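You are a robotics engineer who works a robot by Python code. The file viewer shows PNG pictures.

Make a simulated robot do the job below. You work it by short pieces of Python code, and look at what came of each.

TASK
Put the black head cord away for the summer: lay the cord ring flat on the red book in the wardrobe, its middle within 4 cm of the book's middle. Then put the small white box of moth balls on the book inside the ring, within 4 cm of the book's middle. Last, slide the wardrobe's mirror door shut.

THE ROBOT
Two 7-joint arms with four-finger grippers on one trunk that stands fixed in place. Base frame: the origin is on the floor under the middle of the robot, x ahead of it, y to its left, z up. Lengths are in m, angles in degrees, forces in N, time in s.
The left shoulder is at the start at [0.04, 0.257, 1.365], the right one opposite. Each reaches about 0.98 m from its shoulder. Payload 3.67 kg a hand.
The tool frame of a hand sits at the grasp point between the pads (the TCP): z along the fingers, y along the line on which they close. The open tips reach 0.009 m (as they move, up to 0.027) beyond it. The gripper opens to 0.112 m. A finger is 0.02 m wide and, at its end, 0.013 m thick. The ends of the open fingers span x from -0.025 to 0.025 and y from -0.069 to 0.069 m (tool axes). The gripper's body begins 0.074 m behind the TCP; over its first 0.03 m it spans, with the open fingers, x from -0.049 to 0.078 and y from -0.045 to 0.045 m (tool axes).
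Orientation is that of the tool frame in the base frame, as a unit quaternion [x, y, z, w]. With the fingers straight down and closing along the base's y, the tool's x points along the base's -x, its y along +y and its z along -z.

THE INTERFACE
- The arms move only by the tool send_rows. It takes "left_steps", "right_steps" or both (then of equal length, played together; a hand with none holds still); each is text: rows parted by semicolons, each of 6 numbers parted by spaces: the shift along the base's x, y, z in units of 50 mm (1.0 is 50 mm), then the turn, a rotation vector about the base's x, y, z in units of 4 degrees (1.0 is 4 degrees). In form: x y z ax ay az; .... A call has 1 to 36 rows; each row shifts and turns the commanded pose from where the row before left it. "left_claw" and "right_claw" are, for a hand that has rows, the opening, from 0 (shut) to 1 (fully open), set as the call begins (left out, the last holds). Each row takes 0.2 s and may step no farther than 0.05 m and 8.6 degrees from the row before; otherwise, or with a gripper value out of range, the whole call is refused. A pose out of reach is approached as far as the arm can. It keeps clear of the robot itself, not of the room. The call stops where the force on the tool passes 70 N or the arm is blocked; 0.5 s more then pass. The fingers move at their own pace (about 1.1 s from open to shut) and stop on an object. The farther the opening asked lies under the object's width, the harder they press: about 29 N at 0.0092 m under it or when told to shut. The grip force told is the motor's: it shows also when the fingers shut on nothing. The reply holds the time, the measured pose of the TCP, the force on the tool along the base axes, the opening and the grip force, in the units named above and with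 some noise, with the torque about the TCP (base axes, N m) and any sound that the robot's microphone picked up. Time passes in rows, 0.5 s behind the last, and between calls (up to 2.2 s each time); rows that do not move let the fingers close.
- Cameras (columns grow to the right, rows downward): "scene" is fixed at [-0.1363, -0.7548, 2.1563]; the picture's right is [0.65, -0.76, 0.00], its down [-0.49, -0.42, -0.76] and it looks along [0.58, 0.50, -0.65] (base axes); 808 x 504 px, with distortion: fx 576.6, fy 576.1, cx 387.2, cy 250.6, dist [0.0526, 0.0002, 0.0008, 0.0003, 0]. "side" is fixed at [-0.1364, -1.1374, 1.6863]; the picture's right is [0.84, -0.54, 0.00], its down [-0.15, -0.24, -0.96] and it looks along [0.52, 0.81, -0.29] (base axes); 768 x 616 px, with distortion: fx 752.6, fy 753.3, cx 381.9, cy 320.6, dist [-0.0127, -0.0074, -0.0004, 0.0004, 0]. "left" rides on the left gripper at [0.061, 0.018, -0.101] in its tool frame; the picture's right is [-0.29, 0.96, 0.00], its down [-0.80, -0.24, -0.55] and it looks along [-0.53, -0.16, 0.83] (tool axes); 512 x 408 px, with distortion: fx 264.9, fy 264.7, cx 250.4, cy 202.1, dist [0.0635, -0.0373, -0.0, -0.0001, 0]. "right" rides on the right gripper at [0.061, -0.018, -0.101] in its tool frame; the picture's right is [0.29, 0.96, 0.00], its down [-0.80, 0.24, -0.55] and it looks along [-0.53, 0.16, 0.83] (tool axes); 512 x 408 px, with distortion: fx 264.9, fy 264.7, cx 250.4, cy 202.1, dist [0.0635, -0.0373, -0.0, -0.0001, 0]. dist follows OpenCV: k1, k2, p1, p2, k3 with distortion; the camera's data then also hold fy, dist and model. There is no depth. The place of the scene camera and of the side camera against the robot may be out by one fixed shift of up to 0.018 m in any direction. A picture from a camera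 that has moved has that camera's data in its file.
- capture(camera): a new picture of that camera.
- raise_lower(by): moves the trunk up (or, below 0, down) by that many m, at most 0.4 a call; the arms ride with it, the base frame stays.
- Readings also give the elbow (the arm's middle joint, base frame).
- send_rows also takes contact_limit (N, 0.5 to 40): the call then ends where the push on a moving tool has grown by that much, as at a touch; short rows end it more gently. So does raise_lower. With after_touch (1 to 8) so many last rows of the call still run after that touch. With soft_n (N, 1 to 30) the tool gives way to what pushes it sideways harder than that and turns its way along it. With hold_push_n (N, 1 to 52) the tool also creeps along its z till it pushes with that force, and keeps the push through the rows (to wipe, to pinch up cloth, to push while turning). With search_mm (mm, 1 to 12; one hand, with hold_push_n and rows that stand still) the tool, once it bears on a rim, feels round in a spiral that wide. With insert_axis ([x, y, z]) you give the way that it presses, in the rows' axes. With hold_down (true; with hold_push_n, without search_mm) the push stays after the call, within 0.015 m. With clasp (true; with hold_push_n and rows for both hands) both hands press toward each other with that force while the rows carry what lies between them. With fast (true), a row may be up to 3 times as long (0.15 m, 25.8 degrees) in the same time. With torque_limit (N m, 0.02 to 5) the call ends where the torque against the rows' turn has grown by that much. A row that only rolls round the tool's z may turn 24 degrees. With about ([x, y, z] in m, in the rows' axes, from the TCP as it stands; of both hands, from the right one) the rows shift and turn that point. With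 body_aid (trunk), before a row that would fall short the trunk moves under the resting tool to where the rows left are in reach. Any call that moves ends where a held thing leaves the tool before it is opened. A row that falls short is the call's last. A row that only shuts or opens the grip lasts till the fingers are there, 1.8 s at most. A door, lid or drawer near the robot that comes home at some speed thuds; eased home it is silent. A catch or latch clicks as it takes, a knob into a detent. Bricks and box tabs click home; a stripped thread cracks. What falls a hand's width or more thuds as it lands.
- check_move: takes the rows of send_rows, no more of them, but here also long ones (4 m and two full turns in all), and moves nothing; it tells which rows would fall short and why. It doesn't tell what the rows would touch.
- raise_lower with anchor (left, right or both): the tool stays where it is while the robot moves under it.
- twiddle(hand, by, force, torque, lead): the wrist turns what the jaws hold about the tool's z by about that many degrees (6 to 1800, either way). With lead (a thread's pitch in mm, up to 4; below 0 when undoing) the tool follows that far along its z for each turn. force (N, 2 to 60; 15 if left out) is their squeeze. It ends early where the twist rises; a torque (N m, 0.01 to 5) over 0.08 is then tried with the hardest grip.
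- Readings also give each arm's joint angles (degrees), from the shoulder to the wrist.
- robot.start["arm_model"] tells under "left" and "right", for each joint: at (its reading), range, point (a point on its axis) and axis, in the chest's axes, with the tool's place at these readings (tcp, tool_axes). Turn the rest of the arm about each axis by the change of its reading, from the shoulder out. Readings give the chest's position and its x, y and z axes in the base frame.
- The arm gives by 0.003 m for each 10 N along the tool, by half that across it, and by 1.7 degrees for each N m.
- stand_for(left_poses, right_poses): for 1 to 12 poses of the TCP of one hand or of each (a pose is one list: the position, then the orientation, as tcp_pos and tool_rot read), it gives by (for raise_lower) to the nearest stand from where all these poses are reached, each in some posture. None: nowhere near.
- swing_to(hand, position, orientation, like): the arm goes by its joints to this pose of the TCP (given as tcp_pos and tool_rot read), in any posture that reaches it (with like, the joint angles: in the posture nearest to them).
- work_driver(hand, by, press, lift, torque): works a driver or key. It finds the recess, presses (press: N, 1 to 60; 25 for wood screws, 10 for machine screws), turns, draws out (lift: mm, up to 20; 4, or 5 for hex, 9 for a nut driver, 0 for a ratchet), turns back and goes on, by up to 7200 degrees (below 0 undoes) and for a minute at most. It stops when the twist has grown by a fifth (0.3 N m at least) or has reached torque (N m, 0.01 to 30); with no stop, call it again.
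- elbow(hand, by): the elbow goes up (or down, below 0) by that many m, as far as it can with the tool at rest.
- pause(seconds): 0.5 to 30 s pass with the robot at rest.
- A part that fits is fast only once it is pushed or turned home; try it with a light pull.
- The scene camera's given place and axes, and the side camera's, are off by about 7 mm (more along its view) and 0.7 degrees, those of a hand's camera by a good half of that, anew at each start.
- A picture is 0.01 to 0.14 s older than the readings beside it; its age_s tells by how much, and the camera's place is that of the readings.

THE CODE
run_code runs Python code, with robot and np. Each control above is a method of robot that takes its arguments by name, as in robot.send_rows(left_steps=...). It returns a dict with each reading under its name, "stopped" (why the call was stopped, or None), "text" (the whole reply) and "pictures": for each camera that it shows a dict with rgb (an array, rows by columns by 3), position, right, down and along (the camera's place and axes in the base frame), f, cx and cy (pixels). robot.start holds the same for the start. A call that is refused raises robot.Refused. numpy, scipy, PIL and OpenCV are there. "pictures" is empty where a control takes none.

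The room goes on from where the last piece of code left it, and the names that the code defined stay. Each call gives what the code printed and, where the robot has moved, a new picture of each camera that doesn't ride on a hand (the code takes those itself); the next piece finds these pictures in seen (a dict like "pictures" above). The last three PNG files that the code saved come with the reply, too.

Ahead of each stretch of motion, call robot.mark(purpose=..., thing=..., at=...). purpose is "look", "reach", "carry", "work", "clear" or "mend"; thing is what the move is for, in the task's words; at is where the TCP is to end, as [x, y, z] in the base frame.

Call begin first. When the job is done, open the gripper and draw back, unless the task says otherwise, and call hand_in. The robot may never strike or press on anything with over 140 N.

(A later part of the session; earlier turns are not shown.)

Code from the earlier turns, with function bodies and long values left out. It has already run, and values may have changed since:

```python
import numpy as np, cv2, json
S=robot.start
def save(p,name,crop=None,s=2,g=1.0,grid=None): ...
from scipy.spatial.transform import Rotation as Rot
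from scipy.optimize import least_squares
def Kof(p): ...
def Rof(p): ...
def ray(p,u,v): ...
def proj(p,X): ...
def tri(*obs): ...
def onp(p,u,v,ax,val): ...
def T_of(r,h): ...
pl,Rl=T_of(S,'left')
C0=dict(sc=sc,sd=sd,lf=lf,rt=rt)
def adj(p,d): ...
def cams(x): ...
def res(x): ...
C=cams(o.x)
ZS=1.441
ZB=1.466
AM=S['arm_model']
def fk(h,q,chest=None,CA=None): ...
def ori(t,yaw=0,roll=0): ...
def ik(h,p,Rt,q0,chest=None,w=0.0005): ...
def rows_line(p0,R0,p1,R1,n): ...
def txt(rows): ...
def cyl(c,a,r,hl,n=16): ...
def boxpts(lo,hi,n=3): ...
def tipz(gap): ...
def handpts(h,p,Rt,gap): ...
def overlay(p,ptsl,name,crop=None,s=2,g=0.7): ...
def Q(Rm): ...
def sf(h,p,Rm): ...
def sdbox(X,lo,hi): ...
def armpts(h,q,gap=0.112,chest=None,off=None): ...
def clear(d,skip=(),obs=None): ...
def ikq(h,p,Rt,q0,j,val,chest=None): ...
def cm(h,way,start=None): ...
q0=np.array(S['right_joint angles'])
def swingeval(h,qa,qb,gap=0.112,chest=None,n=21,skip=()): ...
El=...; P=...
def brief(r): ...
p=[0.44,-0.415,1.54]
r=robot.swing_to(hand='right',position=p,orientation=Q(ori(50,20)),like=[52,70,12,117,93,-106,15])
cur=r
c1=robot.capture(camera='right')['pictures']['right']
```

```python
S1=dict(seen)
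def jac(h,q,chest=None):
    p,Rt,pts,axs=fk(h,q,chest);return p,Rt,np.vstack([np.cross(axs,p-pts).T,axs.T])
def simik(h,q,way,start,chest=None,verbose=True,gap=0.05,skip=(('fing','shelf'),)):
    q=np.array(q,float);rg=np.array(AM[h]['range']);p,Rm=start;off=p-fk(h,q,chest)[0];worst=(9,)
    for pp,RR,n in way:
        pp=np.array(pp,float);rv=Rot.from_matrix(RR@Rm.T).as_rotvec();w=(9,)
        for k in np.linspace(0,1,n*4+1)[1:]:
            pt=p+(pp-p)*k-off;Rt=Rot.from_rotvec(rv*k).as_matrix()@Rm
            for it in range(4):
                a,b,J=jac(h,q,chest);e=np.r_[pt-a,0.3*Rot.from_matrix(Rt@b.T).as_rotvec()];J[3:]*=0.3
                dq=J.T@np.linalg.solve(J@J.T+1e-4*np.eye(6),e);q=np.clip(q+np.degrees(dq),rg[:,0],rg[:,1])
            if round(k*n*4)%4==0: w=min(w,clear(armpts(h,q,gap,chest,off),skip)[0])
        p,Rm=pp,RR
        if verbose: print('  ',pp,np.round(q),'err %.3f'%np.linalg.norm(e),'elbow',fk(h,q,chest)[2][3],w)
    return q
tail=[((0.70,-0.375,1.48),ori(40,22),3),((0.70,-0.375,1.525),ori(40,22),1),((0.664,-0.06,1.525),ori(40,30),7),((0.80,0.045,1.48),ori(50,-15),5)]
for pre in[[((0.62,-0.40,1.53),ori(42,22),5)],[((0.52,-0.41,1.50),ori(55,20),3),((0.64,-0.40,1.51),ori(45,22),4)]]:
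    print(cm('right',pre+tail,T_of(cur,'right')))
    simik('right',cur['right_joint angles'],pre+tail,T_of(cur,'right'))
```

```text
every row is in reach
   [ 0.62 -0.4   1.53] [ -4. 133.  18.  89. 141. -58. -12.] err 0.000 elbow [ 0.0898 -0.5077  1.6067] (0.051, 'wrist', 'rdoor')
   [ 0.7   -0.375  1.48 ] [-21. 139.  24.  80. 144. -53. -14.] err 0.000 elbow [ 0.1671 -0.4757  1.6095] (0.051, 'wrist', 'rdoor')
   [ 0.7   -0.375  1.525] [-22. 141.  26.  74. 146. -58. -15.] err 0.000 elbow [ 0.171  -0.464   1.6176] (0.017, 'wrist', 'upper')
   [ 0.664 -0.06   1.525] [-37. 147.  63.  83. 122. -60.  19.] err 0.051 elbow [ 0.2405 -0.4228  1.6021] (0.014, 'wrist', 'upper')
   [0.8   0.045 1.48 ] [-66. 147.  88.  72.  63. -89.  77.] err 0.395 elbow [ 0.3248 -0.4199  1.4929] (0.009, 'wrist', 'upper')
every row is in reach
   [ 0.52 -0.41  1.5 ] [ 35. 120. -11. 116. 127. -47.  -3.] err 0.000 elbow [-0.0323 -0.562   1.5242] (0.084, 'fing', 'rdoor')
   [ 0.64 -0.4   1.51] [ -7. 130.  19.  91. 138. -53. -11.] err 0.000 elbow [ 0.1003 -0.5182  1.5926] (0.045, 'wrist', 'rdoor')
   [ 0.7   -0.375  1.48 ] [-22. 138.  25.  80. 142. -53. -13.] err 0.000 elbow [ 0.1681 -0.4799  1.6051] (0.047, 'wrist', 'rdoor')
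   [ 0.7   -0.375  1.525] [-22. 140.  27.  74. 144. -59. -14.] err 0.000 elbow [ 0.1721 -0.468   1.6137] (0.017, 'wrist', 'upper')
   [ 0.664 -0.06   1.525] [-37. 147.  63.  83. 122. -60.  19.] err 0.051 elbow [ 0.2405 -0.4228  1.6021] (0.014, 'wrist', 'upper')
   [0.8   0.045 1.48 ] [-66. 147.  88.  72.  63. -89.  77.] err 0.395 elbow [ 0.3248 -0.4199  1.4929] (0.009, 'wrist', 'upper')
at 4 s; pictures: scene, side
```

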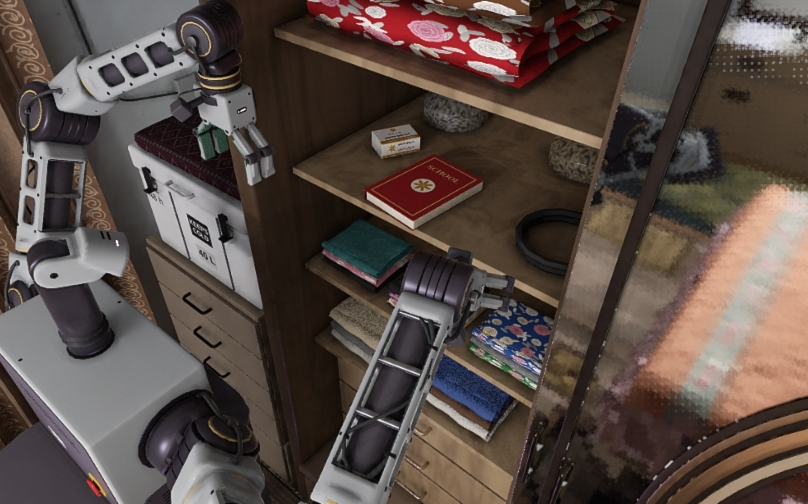

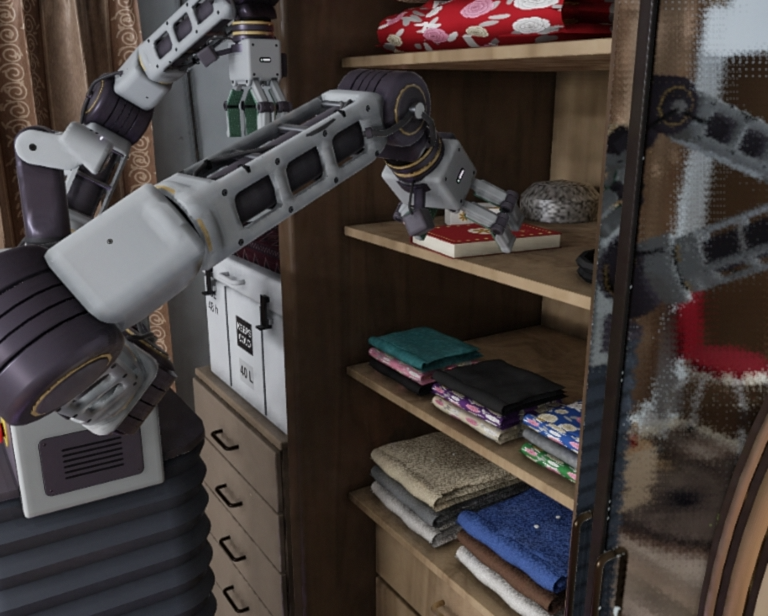

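```python
def fixed(p,k):
    q=dict(C[k]);q['rgb']=p['rgb'];return q
def handcam(p,k='rt'):
    # carry the mount correction over in the camera's own frame
    R0=Rof(C0[k]);R1=Rof(C[k]);dR=R1@R0.T;dp=R0@(C[k]['position']-C0[k]['position'])
    q=dict(p);Rn=Rof(p);q['position']=p['position']+Rn.T@dp;M=dR@Rn;q['right'],q['down'],q['along']=M;return q
sc1=fixed(S1['scene'],'sc');sd1=fixed(S1['side'],'sd');h1=handcam(c1)
save(sc1,'a.png',(350,105,500,240),8,0.7,10)
save(h1,'b.png',(230,150,400,250),7,0.7,10)
save(h1,'c.png',(40,60,220,180),7,0.5,10)
```

```text
at 4 s; pictures: a.png, b.png, c.png
```

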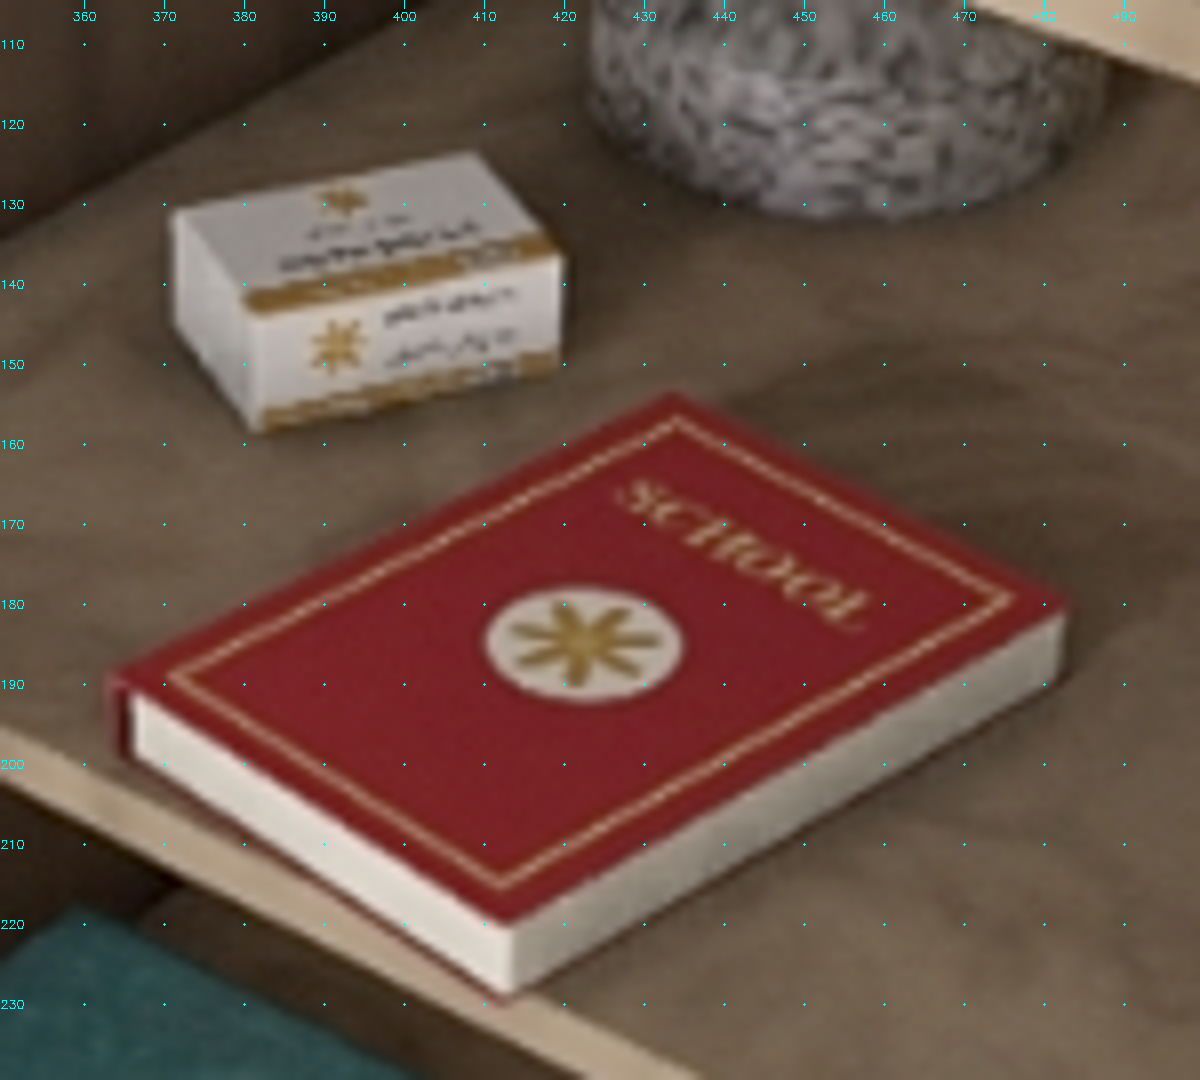

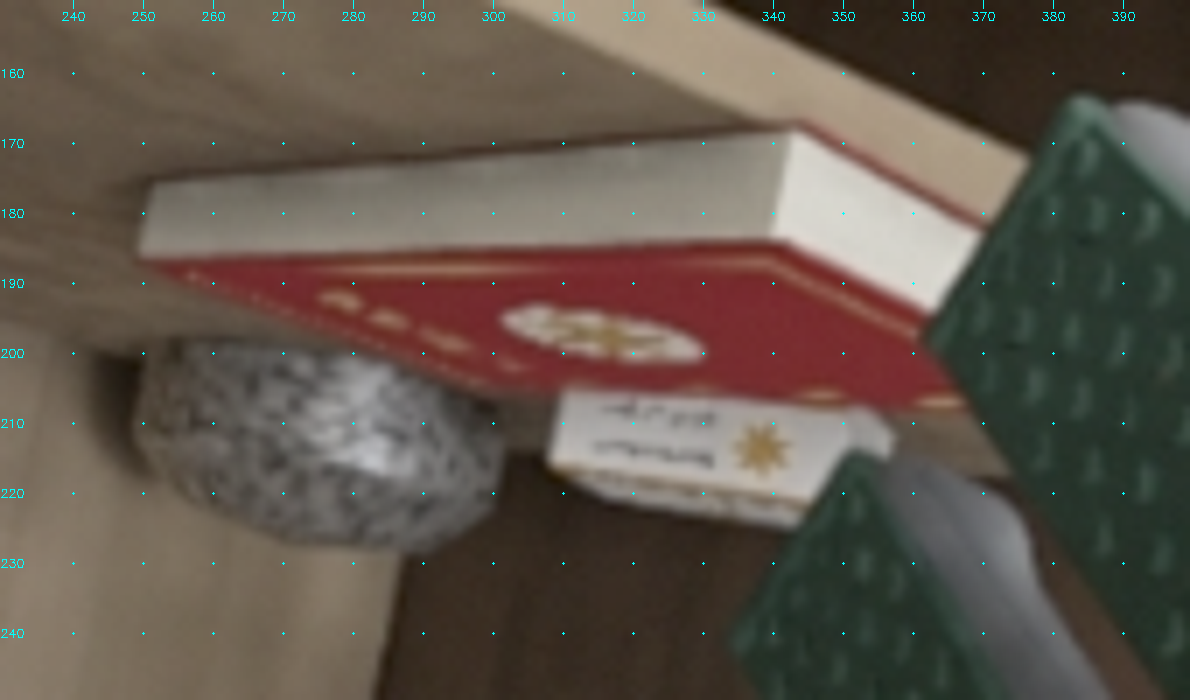

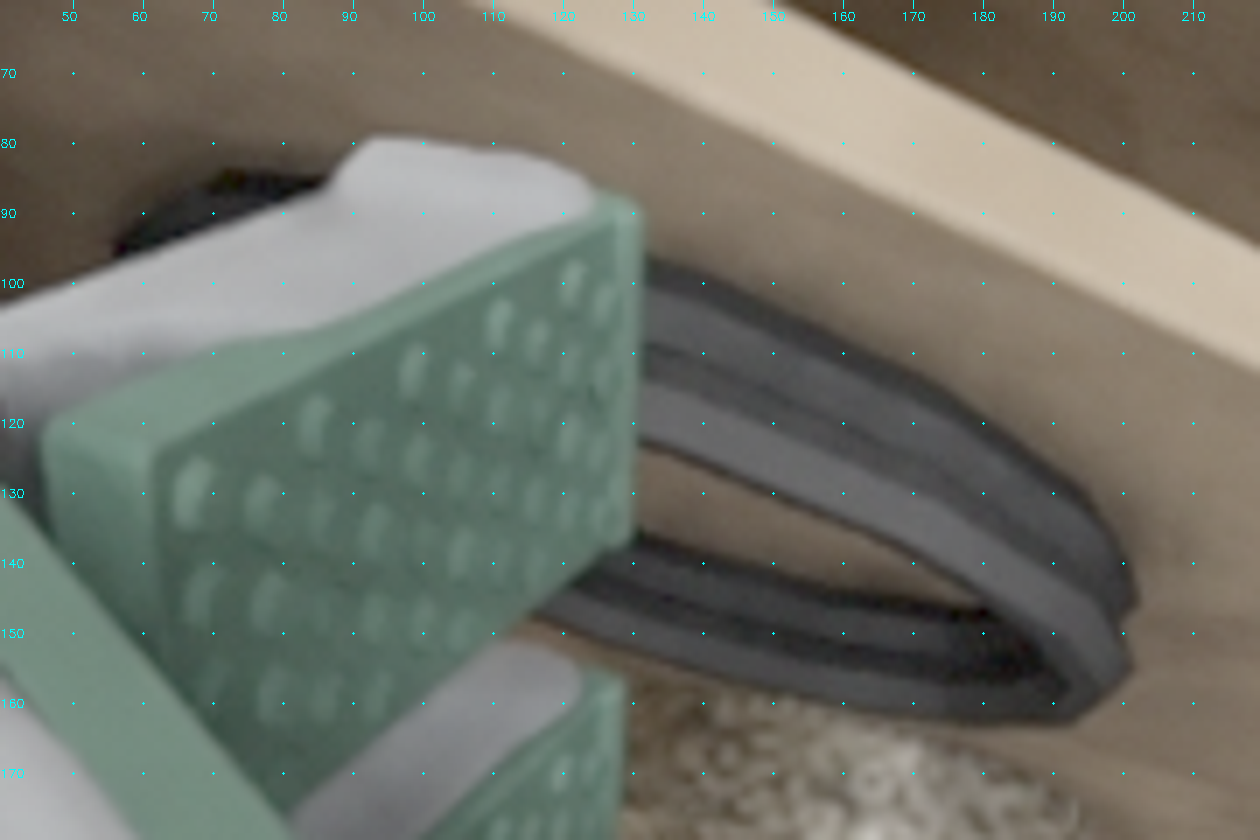

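```python
print('FRt',tri((sc1,412.5,220),(C['sd'],454.3,242.8),(h1,340,184.5)))
print('FRb',tri((sc1,412.5,230),(C['sd'],454,257.7),(h1,343.5,166.8)))
print('BRt',tri((sc1,483.3,180),(C['sd'],561,233),(h1,249,186.5)))
print('emb',tri((sc1,422.3,185),(C['sd'],482.3,230.3),(h1,315.5,197.3)))
print('boxstar',tri((sc1,391.7,147.5),(C['sd'],463,215.7),(h1,338.3,213.8)))
print('box far right',tri((sc1,420,136),(C['sd'],500.5,206.7),(h1,308,216.3)))
print('shelfTL',tri((sc1,292.5,168),(C['sd'],344.2,226),(h1,463,221)))
bk=np.array([onp(sc1,u,v,2,ZB) for u,v in[(363,188.5),(412.5,220),(483.3,180),(433.5,153.3)]]);print(bk,bk.mean(0))
bx=np.array([onp(sc1,u,v,2,1.481) for u,v in[(371,131),(381.3,143.7),(420,136),(408.5,123.3)]]);print(bx,bx.mean(0),np.linalg.norm(bx-np.roll(bx,1,0),axis=1))
def ringpts(c,a,b,z,n=64):
    th=np.linspace(0,2*np.pi,n,endpoint=False);return np.c_[c[0]+a*np.cos(th),c[1]+b*np.sin(th),np.full(n,z)]
obs=[(sc1,uv) for uv in[(578,216),(560,212.5),(542,213.5),(527,219.5),(519,228),(519,240),(527,253),(542,263.5),(566,269)]]+[(C['rt'],uv) for uv in[(163,243),(178,246),(193,251.5),(205,260),(214,271),(218,280)]]+[(h1,uv) for uv in[(133,116),(150,122),(170,131),(185,142),(196,154),(190,159.5),(170,158.5),(150,156),(125,149)]]
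def rr(x):
    X=ringpts(x[:2],x[2],x[3],x[4],720);return [np.linalg.norm(proj(p,X)-uv,axis=1).min() for p,uv in obs]
o2=least_squares(rr,[0.737,-0.455,0.088,0.088,1.463],diff_step=1e-3);print(o2.x,np.round(o2.fun,1))
x=o2.x
overlay(h1,[ringpts(x[:2],x[2],x[3],x[4]),ringpts(x[:2],x[2],x[3],ZS+0.007)],'a.png',(40,60,220,180),6,0.5)
overlay(sc1,[ringpts(x[:2],x[2],x[3],x[4]),ringpts(x[:2],x[2],x[3],ZS+0.007)],'b.png',(490,190,630,300),7,0.5)
```

```text
FRt (array([ 0.5943, -0.1976,  1.4651]), [array([ 0.9, -0.3]), array([-0.3,  0.7]), array([0.9, 0.4])])
FRb (array([ 0.5931, -0.199 ,  1.4409]), [array([ 0.7, -0.2]), array([-0.5,  0.9]), array([0.5, 0.8])])
BRt (array([ 0.804 , -0.2249,  1.4644]), [array([-0.3,  0.2]), array([0.3, 0.7]), array([-0.1,  0.8])])
emb (array([ 0.7035, -0.1368,  1.4655]), [array([ 0.3, -0. ]), array([0.3, 0.7]), array([0.6, 0.7])])
boxstar (array([0.7843, 0.0171, 1.4638]), [array([0.1, 0.1]), array([0.9, 0.5]), array([0.8, 0.6])])
box far right (array([ 0.8467, -0.0188,  1.4807]), [array([ 0.3, -0. ]), array([0.3, 0.6]), array([0.4, 0.5])])
shelfTL (array([0.5999, 0.1634, 1.4381]), [array([ 0.4, -0.6]), array([0.7, 1.2]), array([1.4, 0.7])])
[[ 0.6105 -0.048   1.466 ]
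 [ 0.5914 -0.1976  1.466 ]
 [ 0.8029 -0.2261  1.466 ]
 [ 0.8235 -0.0761  1.466 ]] [ 0.7071 -0.1369  1.466 ]
[[ 0.7891  0.0866  1.481 ]
 [ 0.7592  0.0282  1.481 ]
 [ 0.8457 -0.0186  1.481 ]
 [ 0.8774  0.0416  1.481 ]] [0.8178 0.0345 1.481 ] [0.0991 0.0656 0.0984 0.068 ]
[ 0.7336 -0.4519  0.0869  0.0852  1.4623] [0.3 0.3 0.3 0.3 0.1 0.5 0.2 1.  0.2 0.7 0.5 0.2 0.1 0.1 0.7 0.2 0.5 0.7
 1.  0.3 0.5 0.2 1.1 1.2]
at 4 s; pictures: a.png, b.png
```

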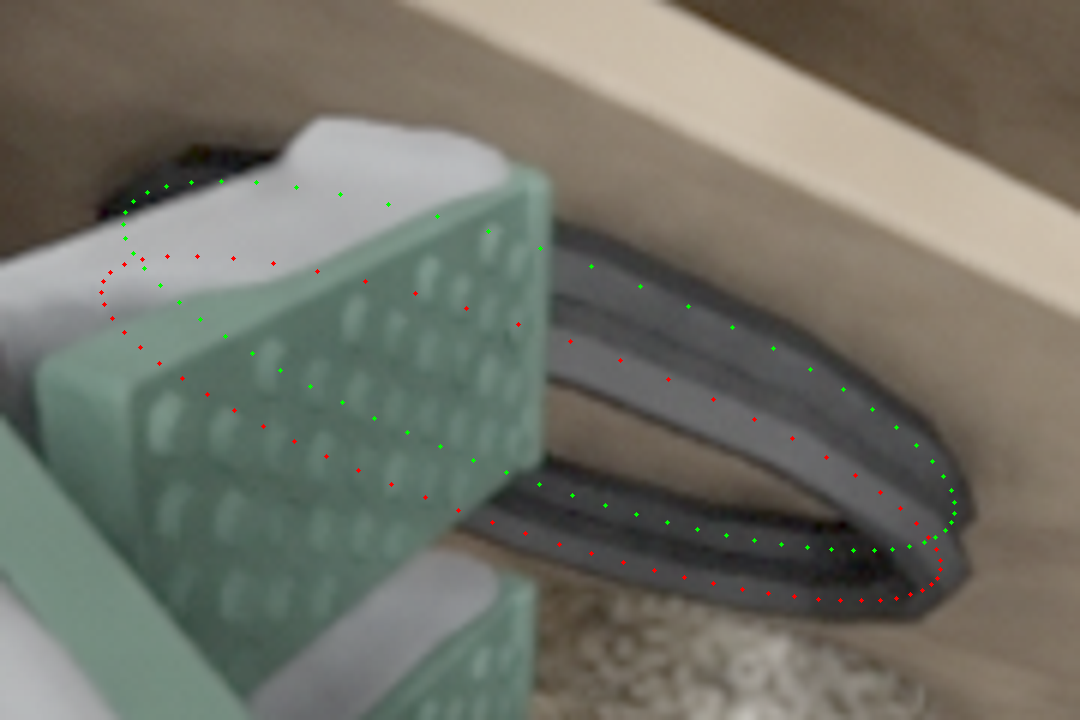

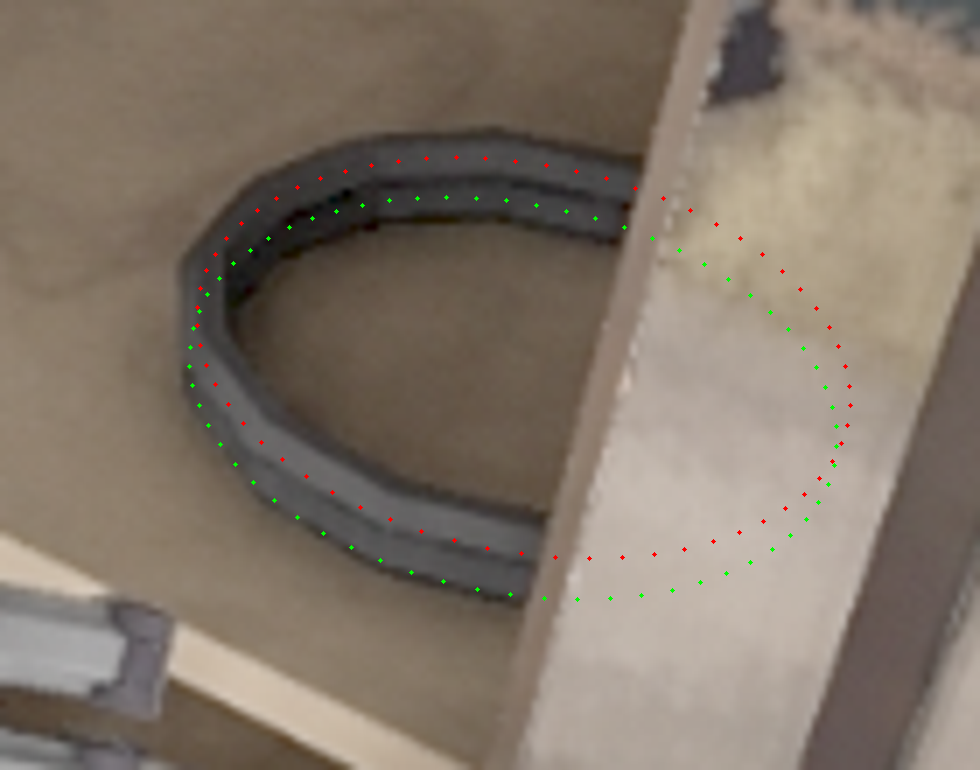

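```python
ZS=1.4405;ZB=1.4655;BOOK=np.array([0.707,-0.137]);RING=np.array([0.734,-0.453]);RR_=0.087
print('cooler corner',tri((sc1,128,146),(sd1,201,250)))
def vline(a,b):
    o1,d1=ray(*a);o2,d2=ray(*b);s=np.linalg.solve(np.c_[d1[:2],-d2[:2]],(o2-o1)[:2]);return (o1+s[0]*d1)[:2]
print('curtain edge',vline((sc1,150,285),(sd1,172,380)),vline((sc1,30,10),(sd1,140,20)))
def path(start,way):
    """smooth path through waypoints (pos,R); returns rows, eased at both ends"""
    from scipy.interpolate import PchipInterpolator
    P=np.array([start[0]]+[w[0] for w in way],float);R0=start[1]
    V=np.array([np.zeros(3)]+[Rot.from_matrix(w[1]@R0.T).as_rotvec() for w in way])
    s=np.r_[0,np.cumsum(np.maximum(np.linalg.norm(np.diff(P,axis=0),axis=1),np.linalg.norm(np.diff(V,axis=0),axis=1)*0.33)+1e-6)]
    return s,PchipInterpolator(s,P),PchipInterpolator(s,V),R0
def poses(start,way,n=None,v=0.035,ease=0.6):
    s,fp,fv,R0=path(start,way)
    if n is None: n=max(2,int(np.ceil(s[-1]/v)))
    u=np.linspace(0,1,n+1);u=(1-ease)*u+ease*(3*u**2-2*u**3)
    return [(fp(k*s[-1]),Rot.from_rotvec(fv(k*s[-1])).as_matrix()@R0) for k in u]
def torows(ps):
    return [np.r_[(b[0]-a[0])/0.05,Rot.from_matrix(b[1]@a[1].T).as_rotvec(degrees=True)/4] for a,b in zip(ps[:-1],ps[1:])]
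def gp(c,yaw,z): return np.array([c[0]-RR_*np.sin(np.radians(yaw)),c[1]+RR_*np.cos(np.radians(yaw)),z])
G=gp(RING,22,1.480);print(G)
PRE=G+[-0.028,-0.011,0.042]
psR=poses(T_of(cur,'right'),[(PRE,ori(38,22))],n=9)
psL=poses(T_of(cur,'left'),[((0.33,0.17,1.60),ori(8,5))],n=9)
print(robot.check_move(right_steps=txt(torows(psR)),left_steps=txt(torows(psL)))['text'])
tail=poses(psR[-1],[(G,ori(38,22))],n=3)[1:]
tail+=poses(tail[-1],[((0.675,-0.33,1.522),ori(38,22)),(gp(BOOK,30,1.52),ori(38,30))],n=10)[1:]
tail+=poses(tail[-1],[((0.80,0.045,1.48),ori(50,-18))],n=6)[1:]
print(robot.check_move(right_steps=txt(torows(psR+tail)))['text'])
simik('left',cur['left_joint angles'],[(*psL[-1],9)],psL[0],gap=0.112)
for v in(70,55,40):
    for pp,Rm in[psR[-1],(G,ori(38,22)),((0.675,-0.33,1.522),ori(38,22))]:
        q,e=ikq('right',np.array(pp),Rm,[90,50,-30,80,70,-100,0],1,v);print(v,np.round(q),round(e,4),clear(armpts('right',q,0.05),skip=[('fing','shelf')])[:2])
```

```text
cooler corner (array([0.5171, 0.8001, 1.2917]), [array([-0.1,  0. ]), array([0.1, 0. ])])
curtain edge [0.3197 0.4837] [0.4132 0.8242]
[ 0.7014 -0.3723  1.48  ]
every row is in reach
every row is in reach
   [0.33 0.17 1.6 ] [ 155.   45.  -95.  102.  -41.  115. -109.] err 0.001 elbow [0.158  0.485  1.6074] (0.098, 'fing', 'side')
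70 [123.  58. -90.  77. 102. -83.   0.] 0.0021 [(0.023, 'wrist', 'upper'), (0.054, 'fore', 'rdoor')]
70 [118.  57. -90.  77. 100. -78.   1.] 0.0022 [(0.05, 'wrist', 'upper'), (0.052, 'fore', 'rdoor')]
70 [123.  55. -90.  80. 101. -82.   7.] 0.0025 [(0.019, 'wrist', 'upper'), (0.07, 'fore', 'upper')]
55 [106.  55. -64.  76.  90. -92.   1.] 0.0 [(0.02, 'wrist', 'upper'), (0.053, 'fore', 'rdoor')]
55 [105.  55. -71.  76.  91. -85.   1.] 0.0 [(0.048, 'wrist', 'upper'), (0.051, 'fore', 'rdoor')]
55 [123.  54. -90.  79. 101. -82.   6.] 0.0001 [(0.017, 'wrist', 'upper'), (0.067, 'fore', 'upper')]
40 [  85.   40.  -24.   76.   63. -110.   -3.] 0.0 [(0.023, 'wrist', 'upper'), (0.055, 'wrist', 'rdoor')]
40 [  81.   40.  -26.   76.   62. -104.   -3.] 0.0 [(0.05, 'wrist', 'upper'), (0.059, 'fore', 'rdoor')]
40 [  87.   40.  -32.   79.   67. -106.    4.] 0.0 [(0.018, 'wrist', 'upper'), (0.073, 'fore', 'upper')]
at 4 s; pictures: scene, side
```

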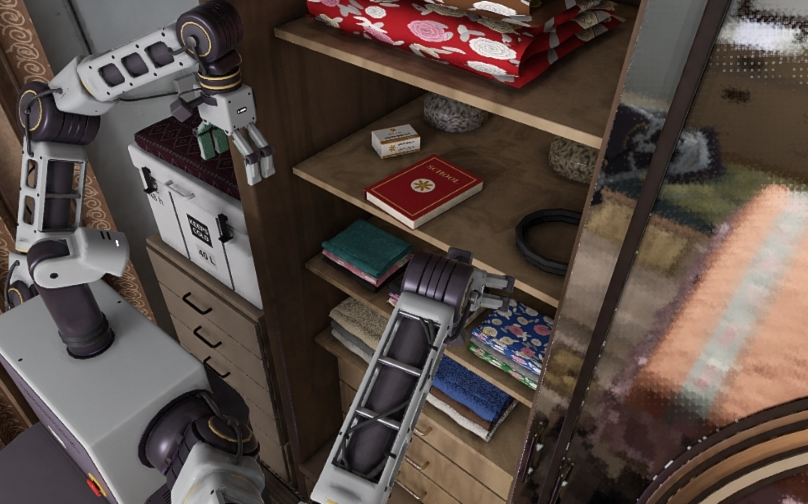

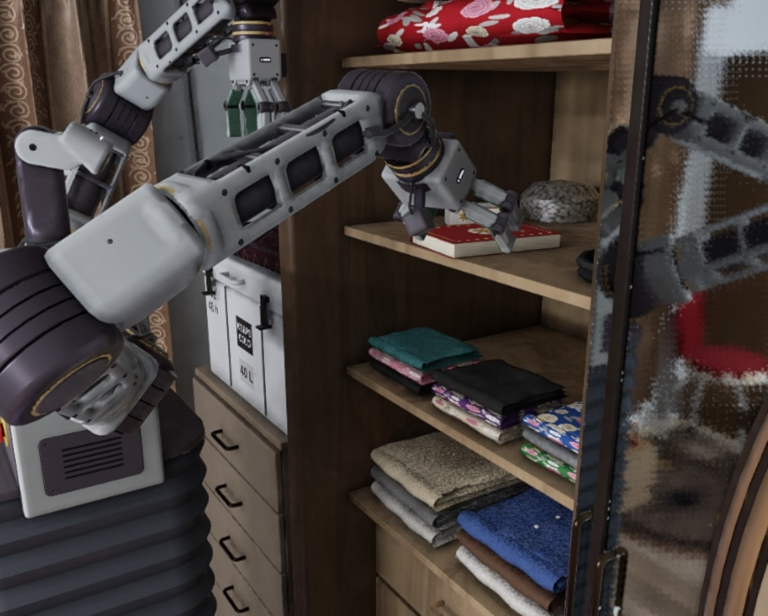

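```python
PRE=G+[-0.030,-0.012,0.038]
psR=poses(T_of(cur,'right'),[(PRE,ori(41,22))],n=9)
psL=poses(T_of(cur,'left'),[((0.33,0.17,1.60),ori(8,5))],n=9)
tail=poses(psR[-1],[(G,ori(38,22))],n=3)[1:]
tail+=poses(tail[-1],[((0.675,-0.33,1.522),ori(38,22)),(gp(BOOK,30,1.52),ori(38,30))],n=10)[1:]
tail+=poses(tail[-1],[((0.80,0.045,1.48),ori(50,-18))],n=6)[1:]
ck=robot.check_move(right_steps=txt(torows(psR+tail)))['text'];print(ck)
if ck.startswith('every'):
    robot.mark(purpose='reach',thing='black head cord',at=[float(v) for v in G])
    r=robot.send_rows(right_steps=txt(torows(psR)),left_steps=txt(torows(psL)),right_claw=0.45)
    brief(r);cur=r
    h2=handcam(robot.capture(camera='right')['pictures']['right'])
    overlay(h2,[ringpts(RING,.087,.087,1.462),ringpts(RING,.087,.087,1.447),G,handpts('right',*T_of(r,'right'),r['right_finger_gap'])['fing']],'a.png',None,2.4,0.5)
```

```text
every row is in reach
stopped: None t 6.8
right [0.6669, -0.3813, 1.5171] tilt 41.4 yaw 22.2 yz 0.002 F [-0.1, -0.2, 0.5] T [-0.03, -0.02, -0.02] gap 0.05 0.2 q [-18.4, 131.1, 31.8, 82.7, 133.9, -59.5, -8.6]
left [0.3278, 0.1716, 1.5995] tilt 8.3 yaw 5.0 yz -0.004 F [-0.6, 0.0, -0.2] T [0.03, -0.04, -0.02] gap 0.1119 0.0 q [154.7, 45.7, -94.4, 102.4, -41.4, 114.9, -108.7]
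chest [0.0041, -0.0012, 1.3683]
  > left joints allow a turn about the tool's z of: [60.0, -290.0]
  > right joints allow a turn about the tool's z of: [190.0, -170.0]
at 7 s; pictures: scene, side, a.png
```

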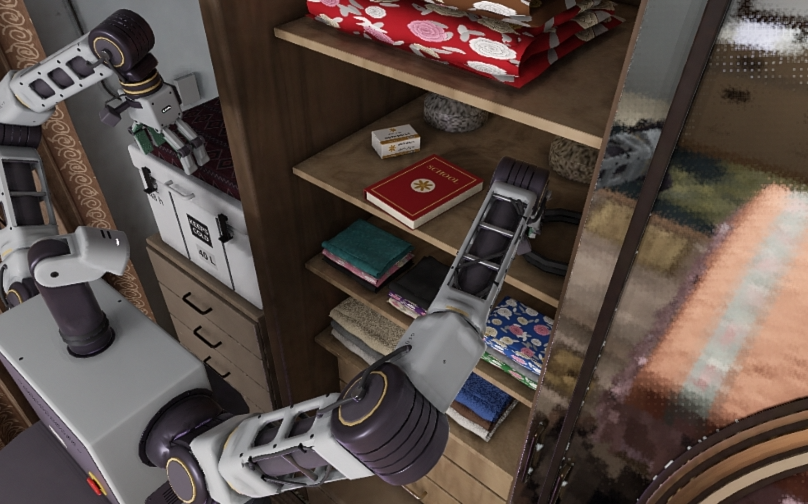

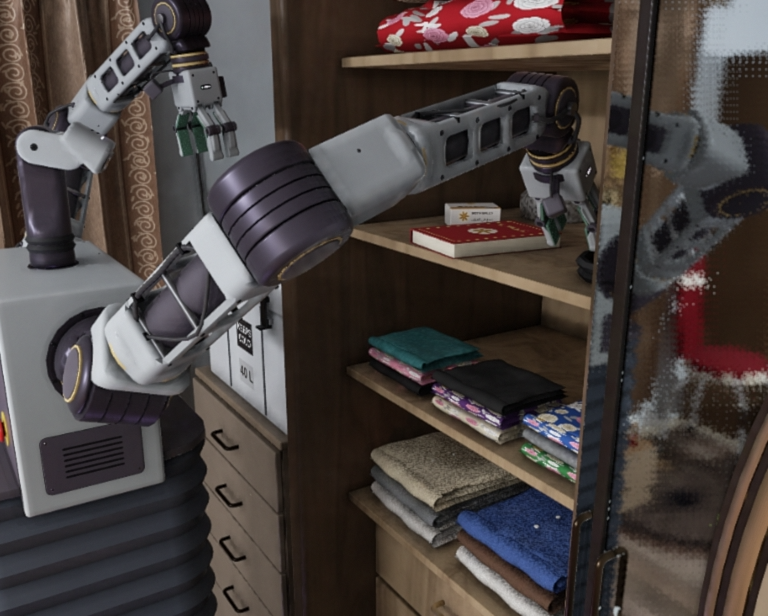

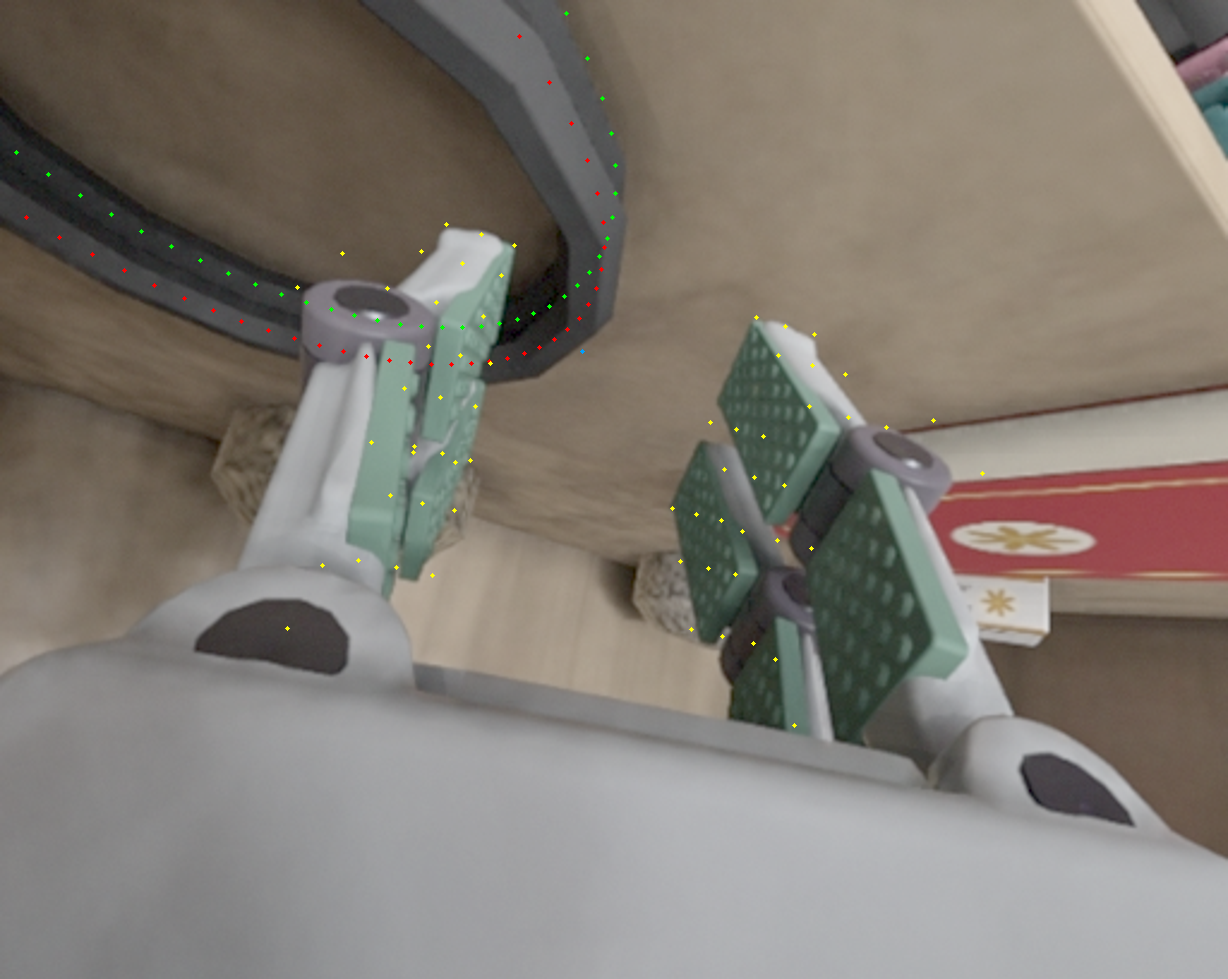

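```python
st=T_of(cur,'right')
def chk(ps,h='right'):
    return robot.check_move(**{h+'_steps':txt(torows(ps))})['text']
for yawp in(30,45,60,75):
    t1=poses(st,[(G,ori(38,22))],n=3)
    t1+=poses(t1[-1],[((0.675,-0.33,1.522),ori(38,22)),(gp(BOOK,yawp,1.52),ori(38,yawp))],n=10)[1:]
    t1+=poses(t1[-1],[(gp(BOOK,yawp,1.505),ori(38,yawp))],n=2)[1:]
    print(yawp,chk(t1))
    t2=t1+poses(t1[-1],[((0.80,0.045,1.48),ori(50,-18))],n=12)[1:]
    print('   box',chk(t2))
```

```text
30 right hand would fall short: row 13 (row 13: joint 2 at its end (1 is at the shoulder); short by 0.02 m and 1.0 degrees; another posture of the arm reaches the last pose; with body_aid the robot looks for a place from which the rows are in reach)
   box right hand would fall short: row 13, 17, 18, 19, 20, 21, 22, 23, 24, 25, 26, 27 (row 13: joint 2 at its end (1 is at the shoulder); short by 0.02 m and 1.0 degrees; another posture of the arm reaches the last pose; with body_aid the robot looks for a place from which the rows are in reach)
45 every row is in reach
   box right hand would fall short: row 18, 19, 20, 21, 22, 23, 24, 25, 26, 27 (row 18: joint 2 at its end (1 is at the shoulder); short by 0.013 m and 4.0 degrees; another posture of the arm reaches the last pose; with body_aid the robot looks for a place from which the rows are in reach)
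60 every row is in reach
   box right hand would fall short: row 19, 20, 21, 22, 23, 24, 25, 26, 27 (row 19: joint 2 at its end (1 is at the shoulder); short by 0.008 m and 3.0 degrees; another posture of the arm reaches the last pose; with body_aid the robot looks for a place from which the rows are in reach)
75 every row is in reach
   box right hand would fall short: row 20, 21, 22, 23, 24, 25, 26, 27 (row 20: joint 2 at its end (1 is at the shoulder); short by 0.01 m and 4.0 degrees; another posture of the arm reaches the last pose; with body_aid the robot looks for a place from which the rows are in reach)
at 7 s; pictures: scene, side
```

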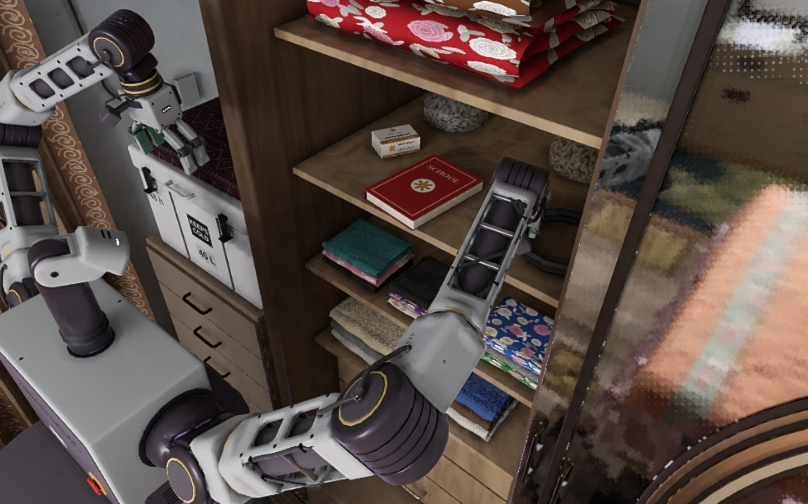

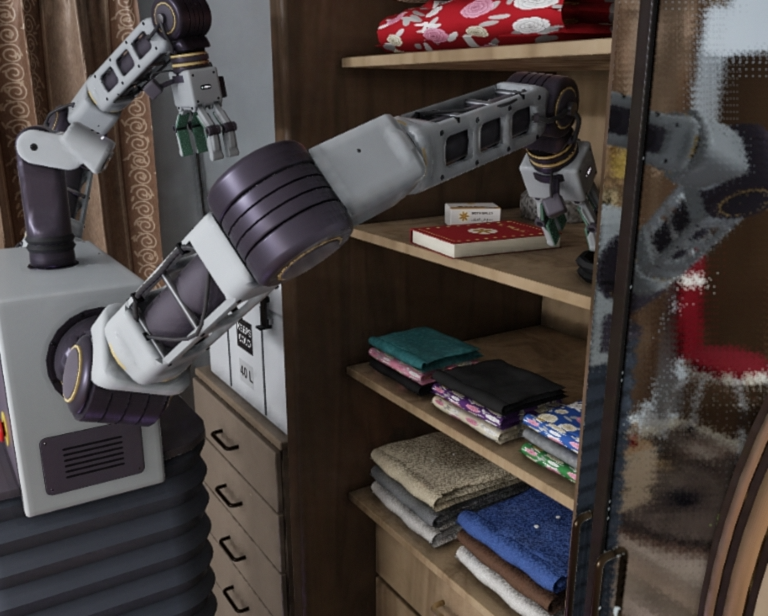

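```python
ps=poses(st,[(G,ori(38,22))],n=3,ease=0.3)
robot.mark(purpose='reach',thing='black head cord',at=[float(v) for v in G])
r=robot.send_rows(right_steps=txt(torows(ps)),contact_limit=6);brief(r);cur=r
if r['stopped'] is None:
    r=robot.send_rows(right_steps='0 0 0 0 0 0',right_claw=0.0);brief(r);cur=r
h3=handcam(robot.capture(camera='right')['pictures']['right'])
overlay(h3,[ringpts(RING,.087,.087,1.462),ringpts(RING,.087,.087,1.447)],'a.png',None,2.4,0.5)
```

```text
stopped: None t 9.3
right [0.7032, -0.3743, 1.478] tilt 37.9 yaw 22.5 yz 0.002 F [-0.5, -0.4, 0.0] T [-0.04, -0.01, -0.02] gap 0.05 0.1 q [-27.8, 134.2, 35.7, 77.4, 133.4, -59.6, -9.7]
left [0.328, 0.1719, 1.5995] tilt 8.3 yaw 5.0 yz -0.004 F [-0.3, 0.1, 0.4] T [0.02, 0.02, -0.03] gap 0.1119 0.0 q [154.7, 45.7, -94.3, 102.3, -41.4, 115.0, -108.7]
chest [0.0048, -0.0007, 1.3688]
  > right joints allow a turn about the tool's z of: [190.0, -170.0]
stopped: None t 10.2
right [0.7044, -0.373, 1.4789] tilt 37.8 yaw 21.9 yz -0.001 F [-0.4, -0.4, 1.7] T [-0.21, 0.0, 0.03] gap 0.0207 28.9 q [-27.7, 134.5, 35.5, 77.4, 133.2, -59.6, -9.0]
left [0.3278, 0.1721, 1.5995] tilt 8.3 yaw 5.0 yz -0.004 F [-0.2, 0.7, 0.4] T [0.01, -0.04, 0.01] gap 0.1119 0.1 q [154.7, 45.7, -94.3, 102.3, -41.4, 115.0, -108.7]
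chest [0.0044, -0.0006, 1.3688]
  > right joints allow a turn about the tool's z of: [190.0, -170.0]
at 10 s; pictures: scene, side, a.png
```

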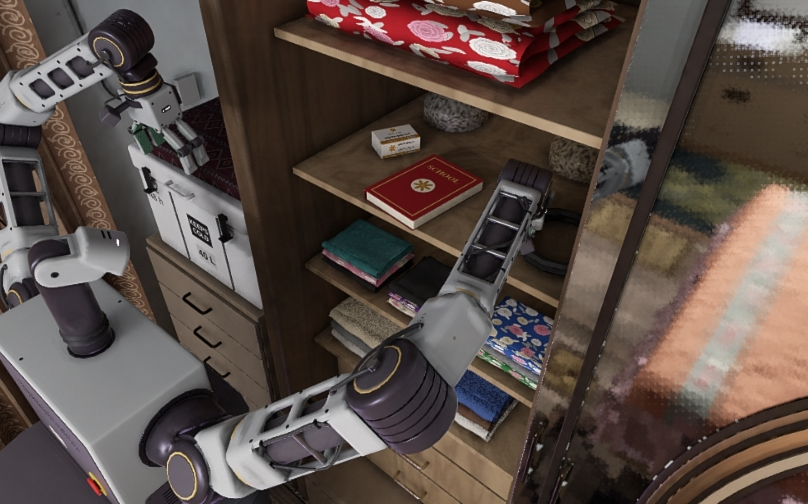

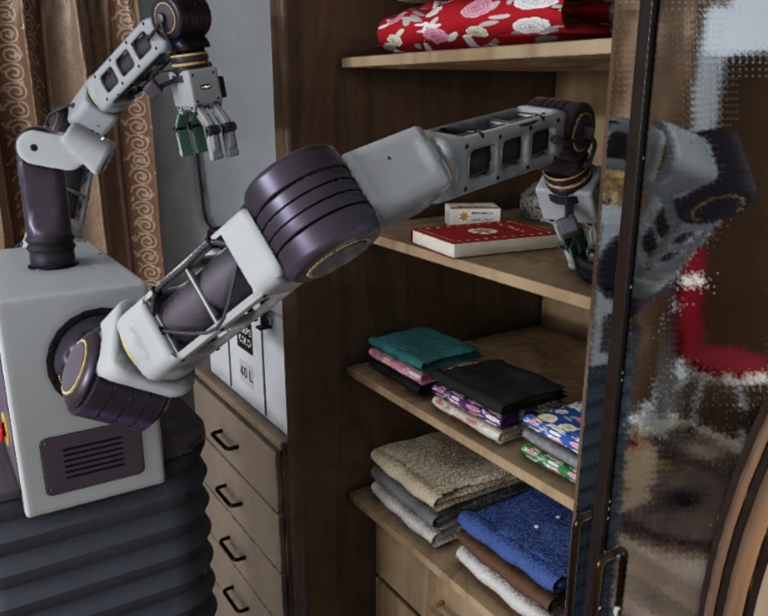

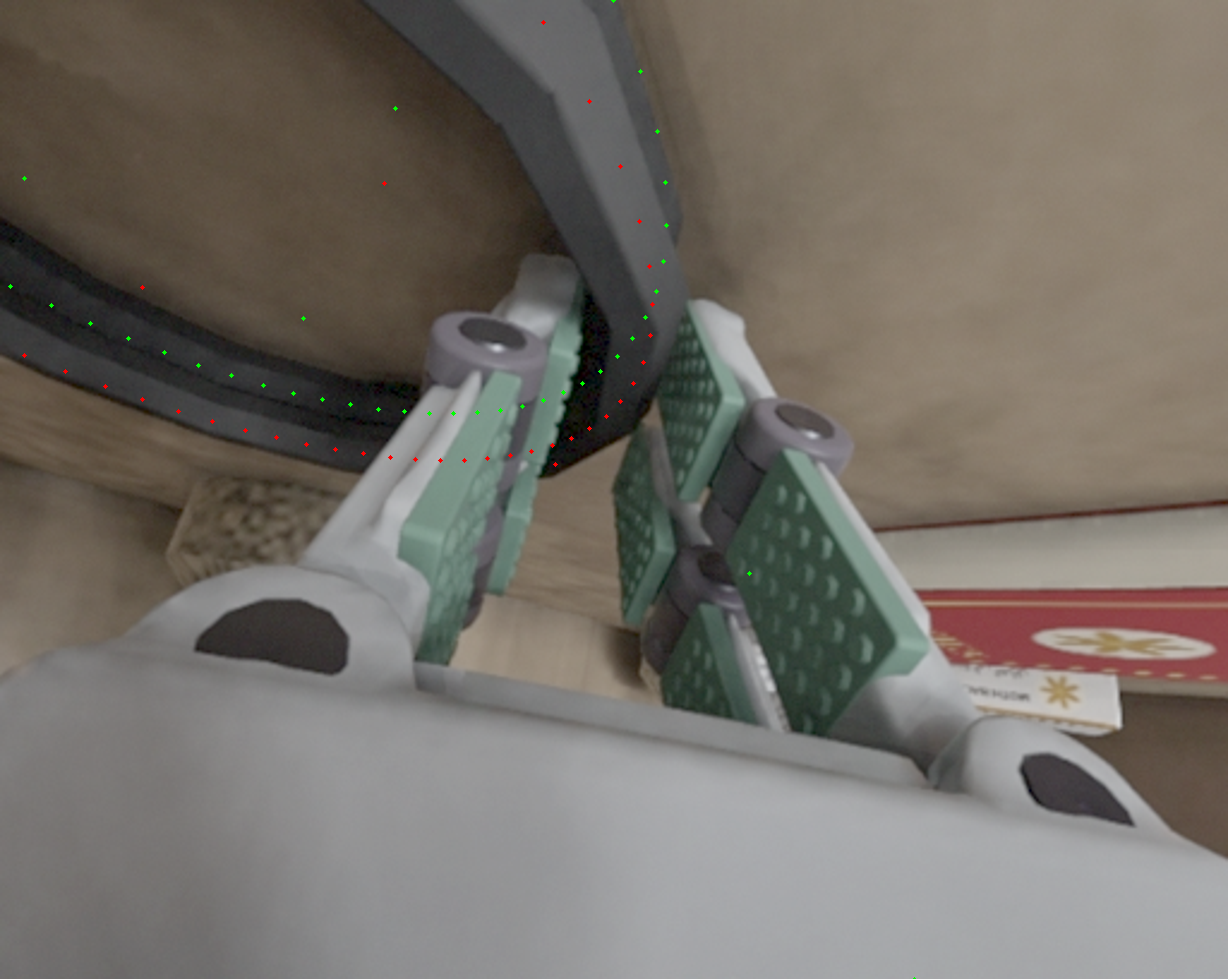

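```python
st=T_of(cur,'right')
ringT=st[1].T@(np.r_[0.7355,-0.4535,ZS]-st[0])   # ring's bottom centre in the tool frame
def tcp_for(c,Rm,loc=None): return np.array(c,float)-Rm@(ringT if loc is None else loc)
way=[(tcp_for((0.731,-0.450,ZS+0.017),ori(38,22)),ori(38,22)),(tcp_for((0.716,-0.41,ZS+0.040),ori(38,27)),ori(38,27)),(tcp_for((0.708,-0.335,ZS+0.046),ori(38,36)),ori(38,36))]
ps=poses(st,way,n=7)
simik('right',cur['right_joint angles'],[(p,Rm,1) for p,Rm in ps[1:]],st,gap=0.02)
rest=poses(ps[-1],[(tcp_for((*BOOK,ZS+0.046),ori(38,55)),ori(38,55)),(tcp_for((*BOOK,ZB),ori(38,55)),ori(38,55))],n=9)[1:]
ck=chk(ps+rest);print(ck)
```

```text
[ 0.7013 -0.3711  1.4916] [-27. 135.  36.  77. 134. -61.  -9.] err 0.000 elbow [ 0.1825 -0.491   1.5857] (0.04, 'wrist', 'upper')
   [ 0.694  -0.3626  1.505 ] [-26. 135.  37.  77. 134. -62.  -9.] err 0.000 elbow [ 0.1787 -0.4894  1.5898] (0.03, 'wrist', 'upper')
   [ 0.6821 -0.3421  1.5164] [-25. 135.  38.  78. 135. -63. -10.] err 0.000 elbow [ 0.1744 -0.4885  1.5933] (0.022, 'wrist', 'upper')
   [ 0.6727 -0.3198  1.5211] [-25. 136.  39.  80. 136. -64. -11.] err 0.000 elbow [ 0.1728 -0.4873  1.5955] (0.02, 'wrist', 'upper')
   [ 0.6655 -0.2975  1.5236] [-25. 136.  41.  81. 137. -64. -11.] err 0.000 elbow [ 0.1733 -0.485   1.5974] (0.02, 'wrist', 'upper')
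   [ 0.6606 -0.2778  1.5248] [-25. 136.  42.  82. 138. -64. -12.] err 0.000 elbow [ 0.1755 -0.482   1.5991] (0.02, 'wrist', 'upper')
   [ 0.6581 -0.2646  1.525 ] [-25. 137.  43.  82. 139. -64. -13.] err 0.000 elbow [ 0.1779 -0.4795  1.6001] (0.019, 'wrist', 'upper')
every row is in reach
at 10 s; pictures: scene, side
```

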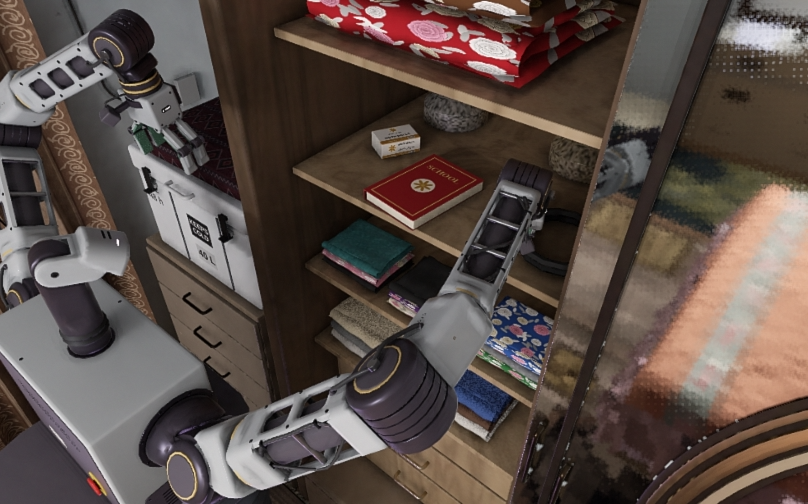

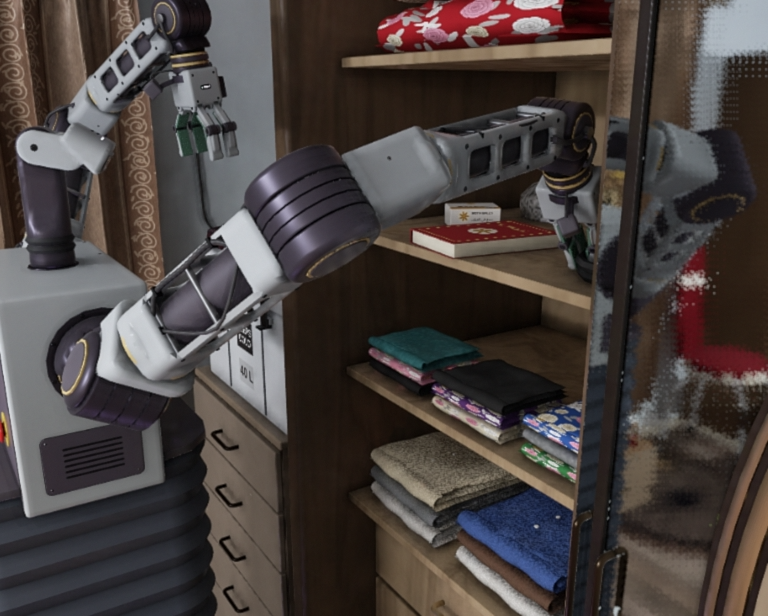

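```python
PLACE=tcp_for((*BOOK,ZB),ori(38,55))
robot.mark(purpose='carry',thing='black head cord',at=[float(v) for v in PLACE])
r=robot.send_rows(right_steps=txt(torows(ps)));brief(r);cur=r
Rg=st[1]
def heldring(r):
    p,Rm=T_of(r,'right');out=[]
    for z in(0.0215,0.007):
        X=ringpts((0,0),.087,.087,z)@Rg+ringT
        out.append(p+X@Rm.T)
    return out
h4=handcam(robot.capture(camera='right')['pictures']['right'])
sc2=fixed(robot.capture(camera='scene')['pictures']['scene'],'sc');sd2=fixed(robot.capture(camera='side')['pictures']['side'],'sd')
overlay(h4,heldring(r),'a.png',None,2.2,0.5)
overlay(sc2,heldring(r),'b.png',(350,110,600,290),4.5,0.6)
overlay(sd2,heldring(r),'c.png',(400,140,620,300),5,0.6)
```

```text
stopped: None t 12.0
right [0.6571, -0.2666, 1.5263] tilt 37.9 yaw 36.0 yz -0.003 F [-0.1, 0.5, -0.6] T [0.03, 0.07, -0.03] gap 0.0154 28.8 q [-28.9, 134.5, 49.1, 82.1, 133.6, -66.4, -10.8]
left [0.3277, 0.1721, 1.6002] tilt 8.3 yaw 5.0 yz -0.004 F [-0.7, 0.4, 0.0] T [0.02, -0.01, 0.01] gap 0.1119 0.1 q [154.7, 45.7, -94.3, 102.4, -41.5, 114.9, -108.7]
chest [0.0039, -0.0004, 1.3691]
  > right joints allow a turn about the tool's z of: [190.0, -170.0]
at 12 s; pictures: scene, side, a.png, b.png, c.png
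```

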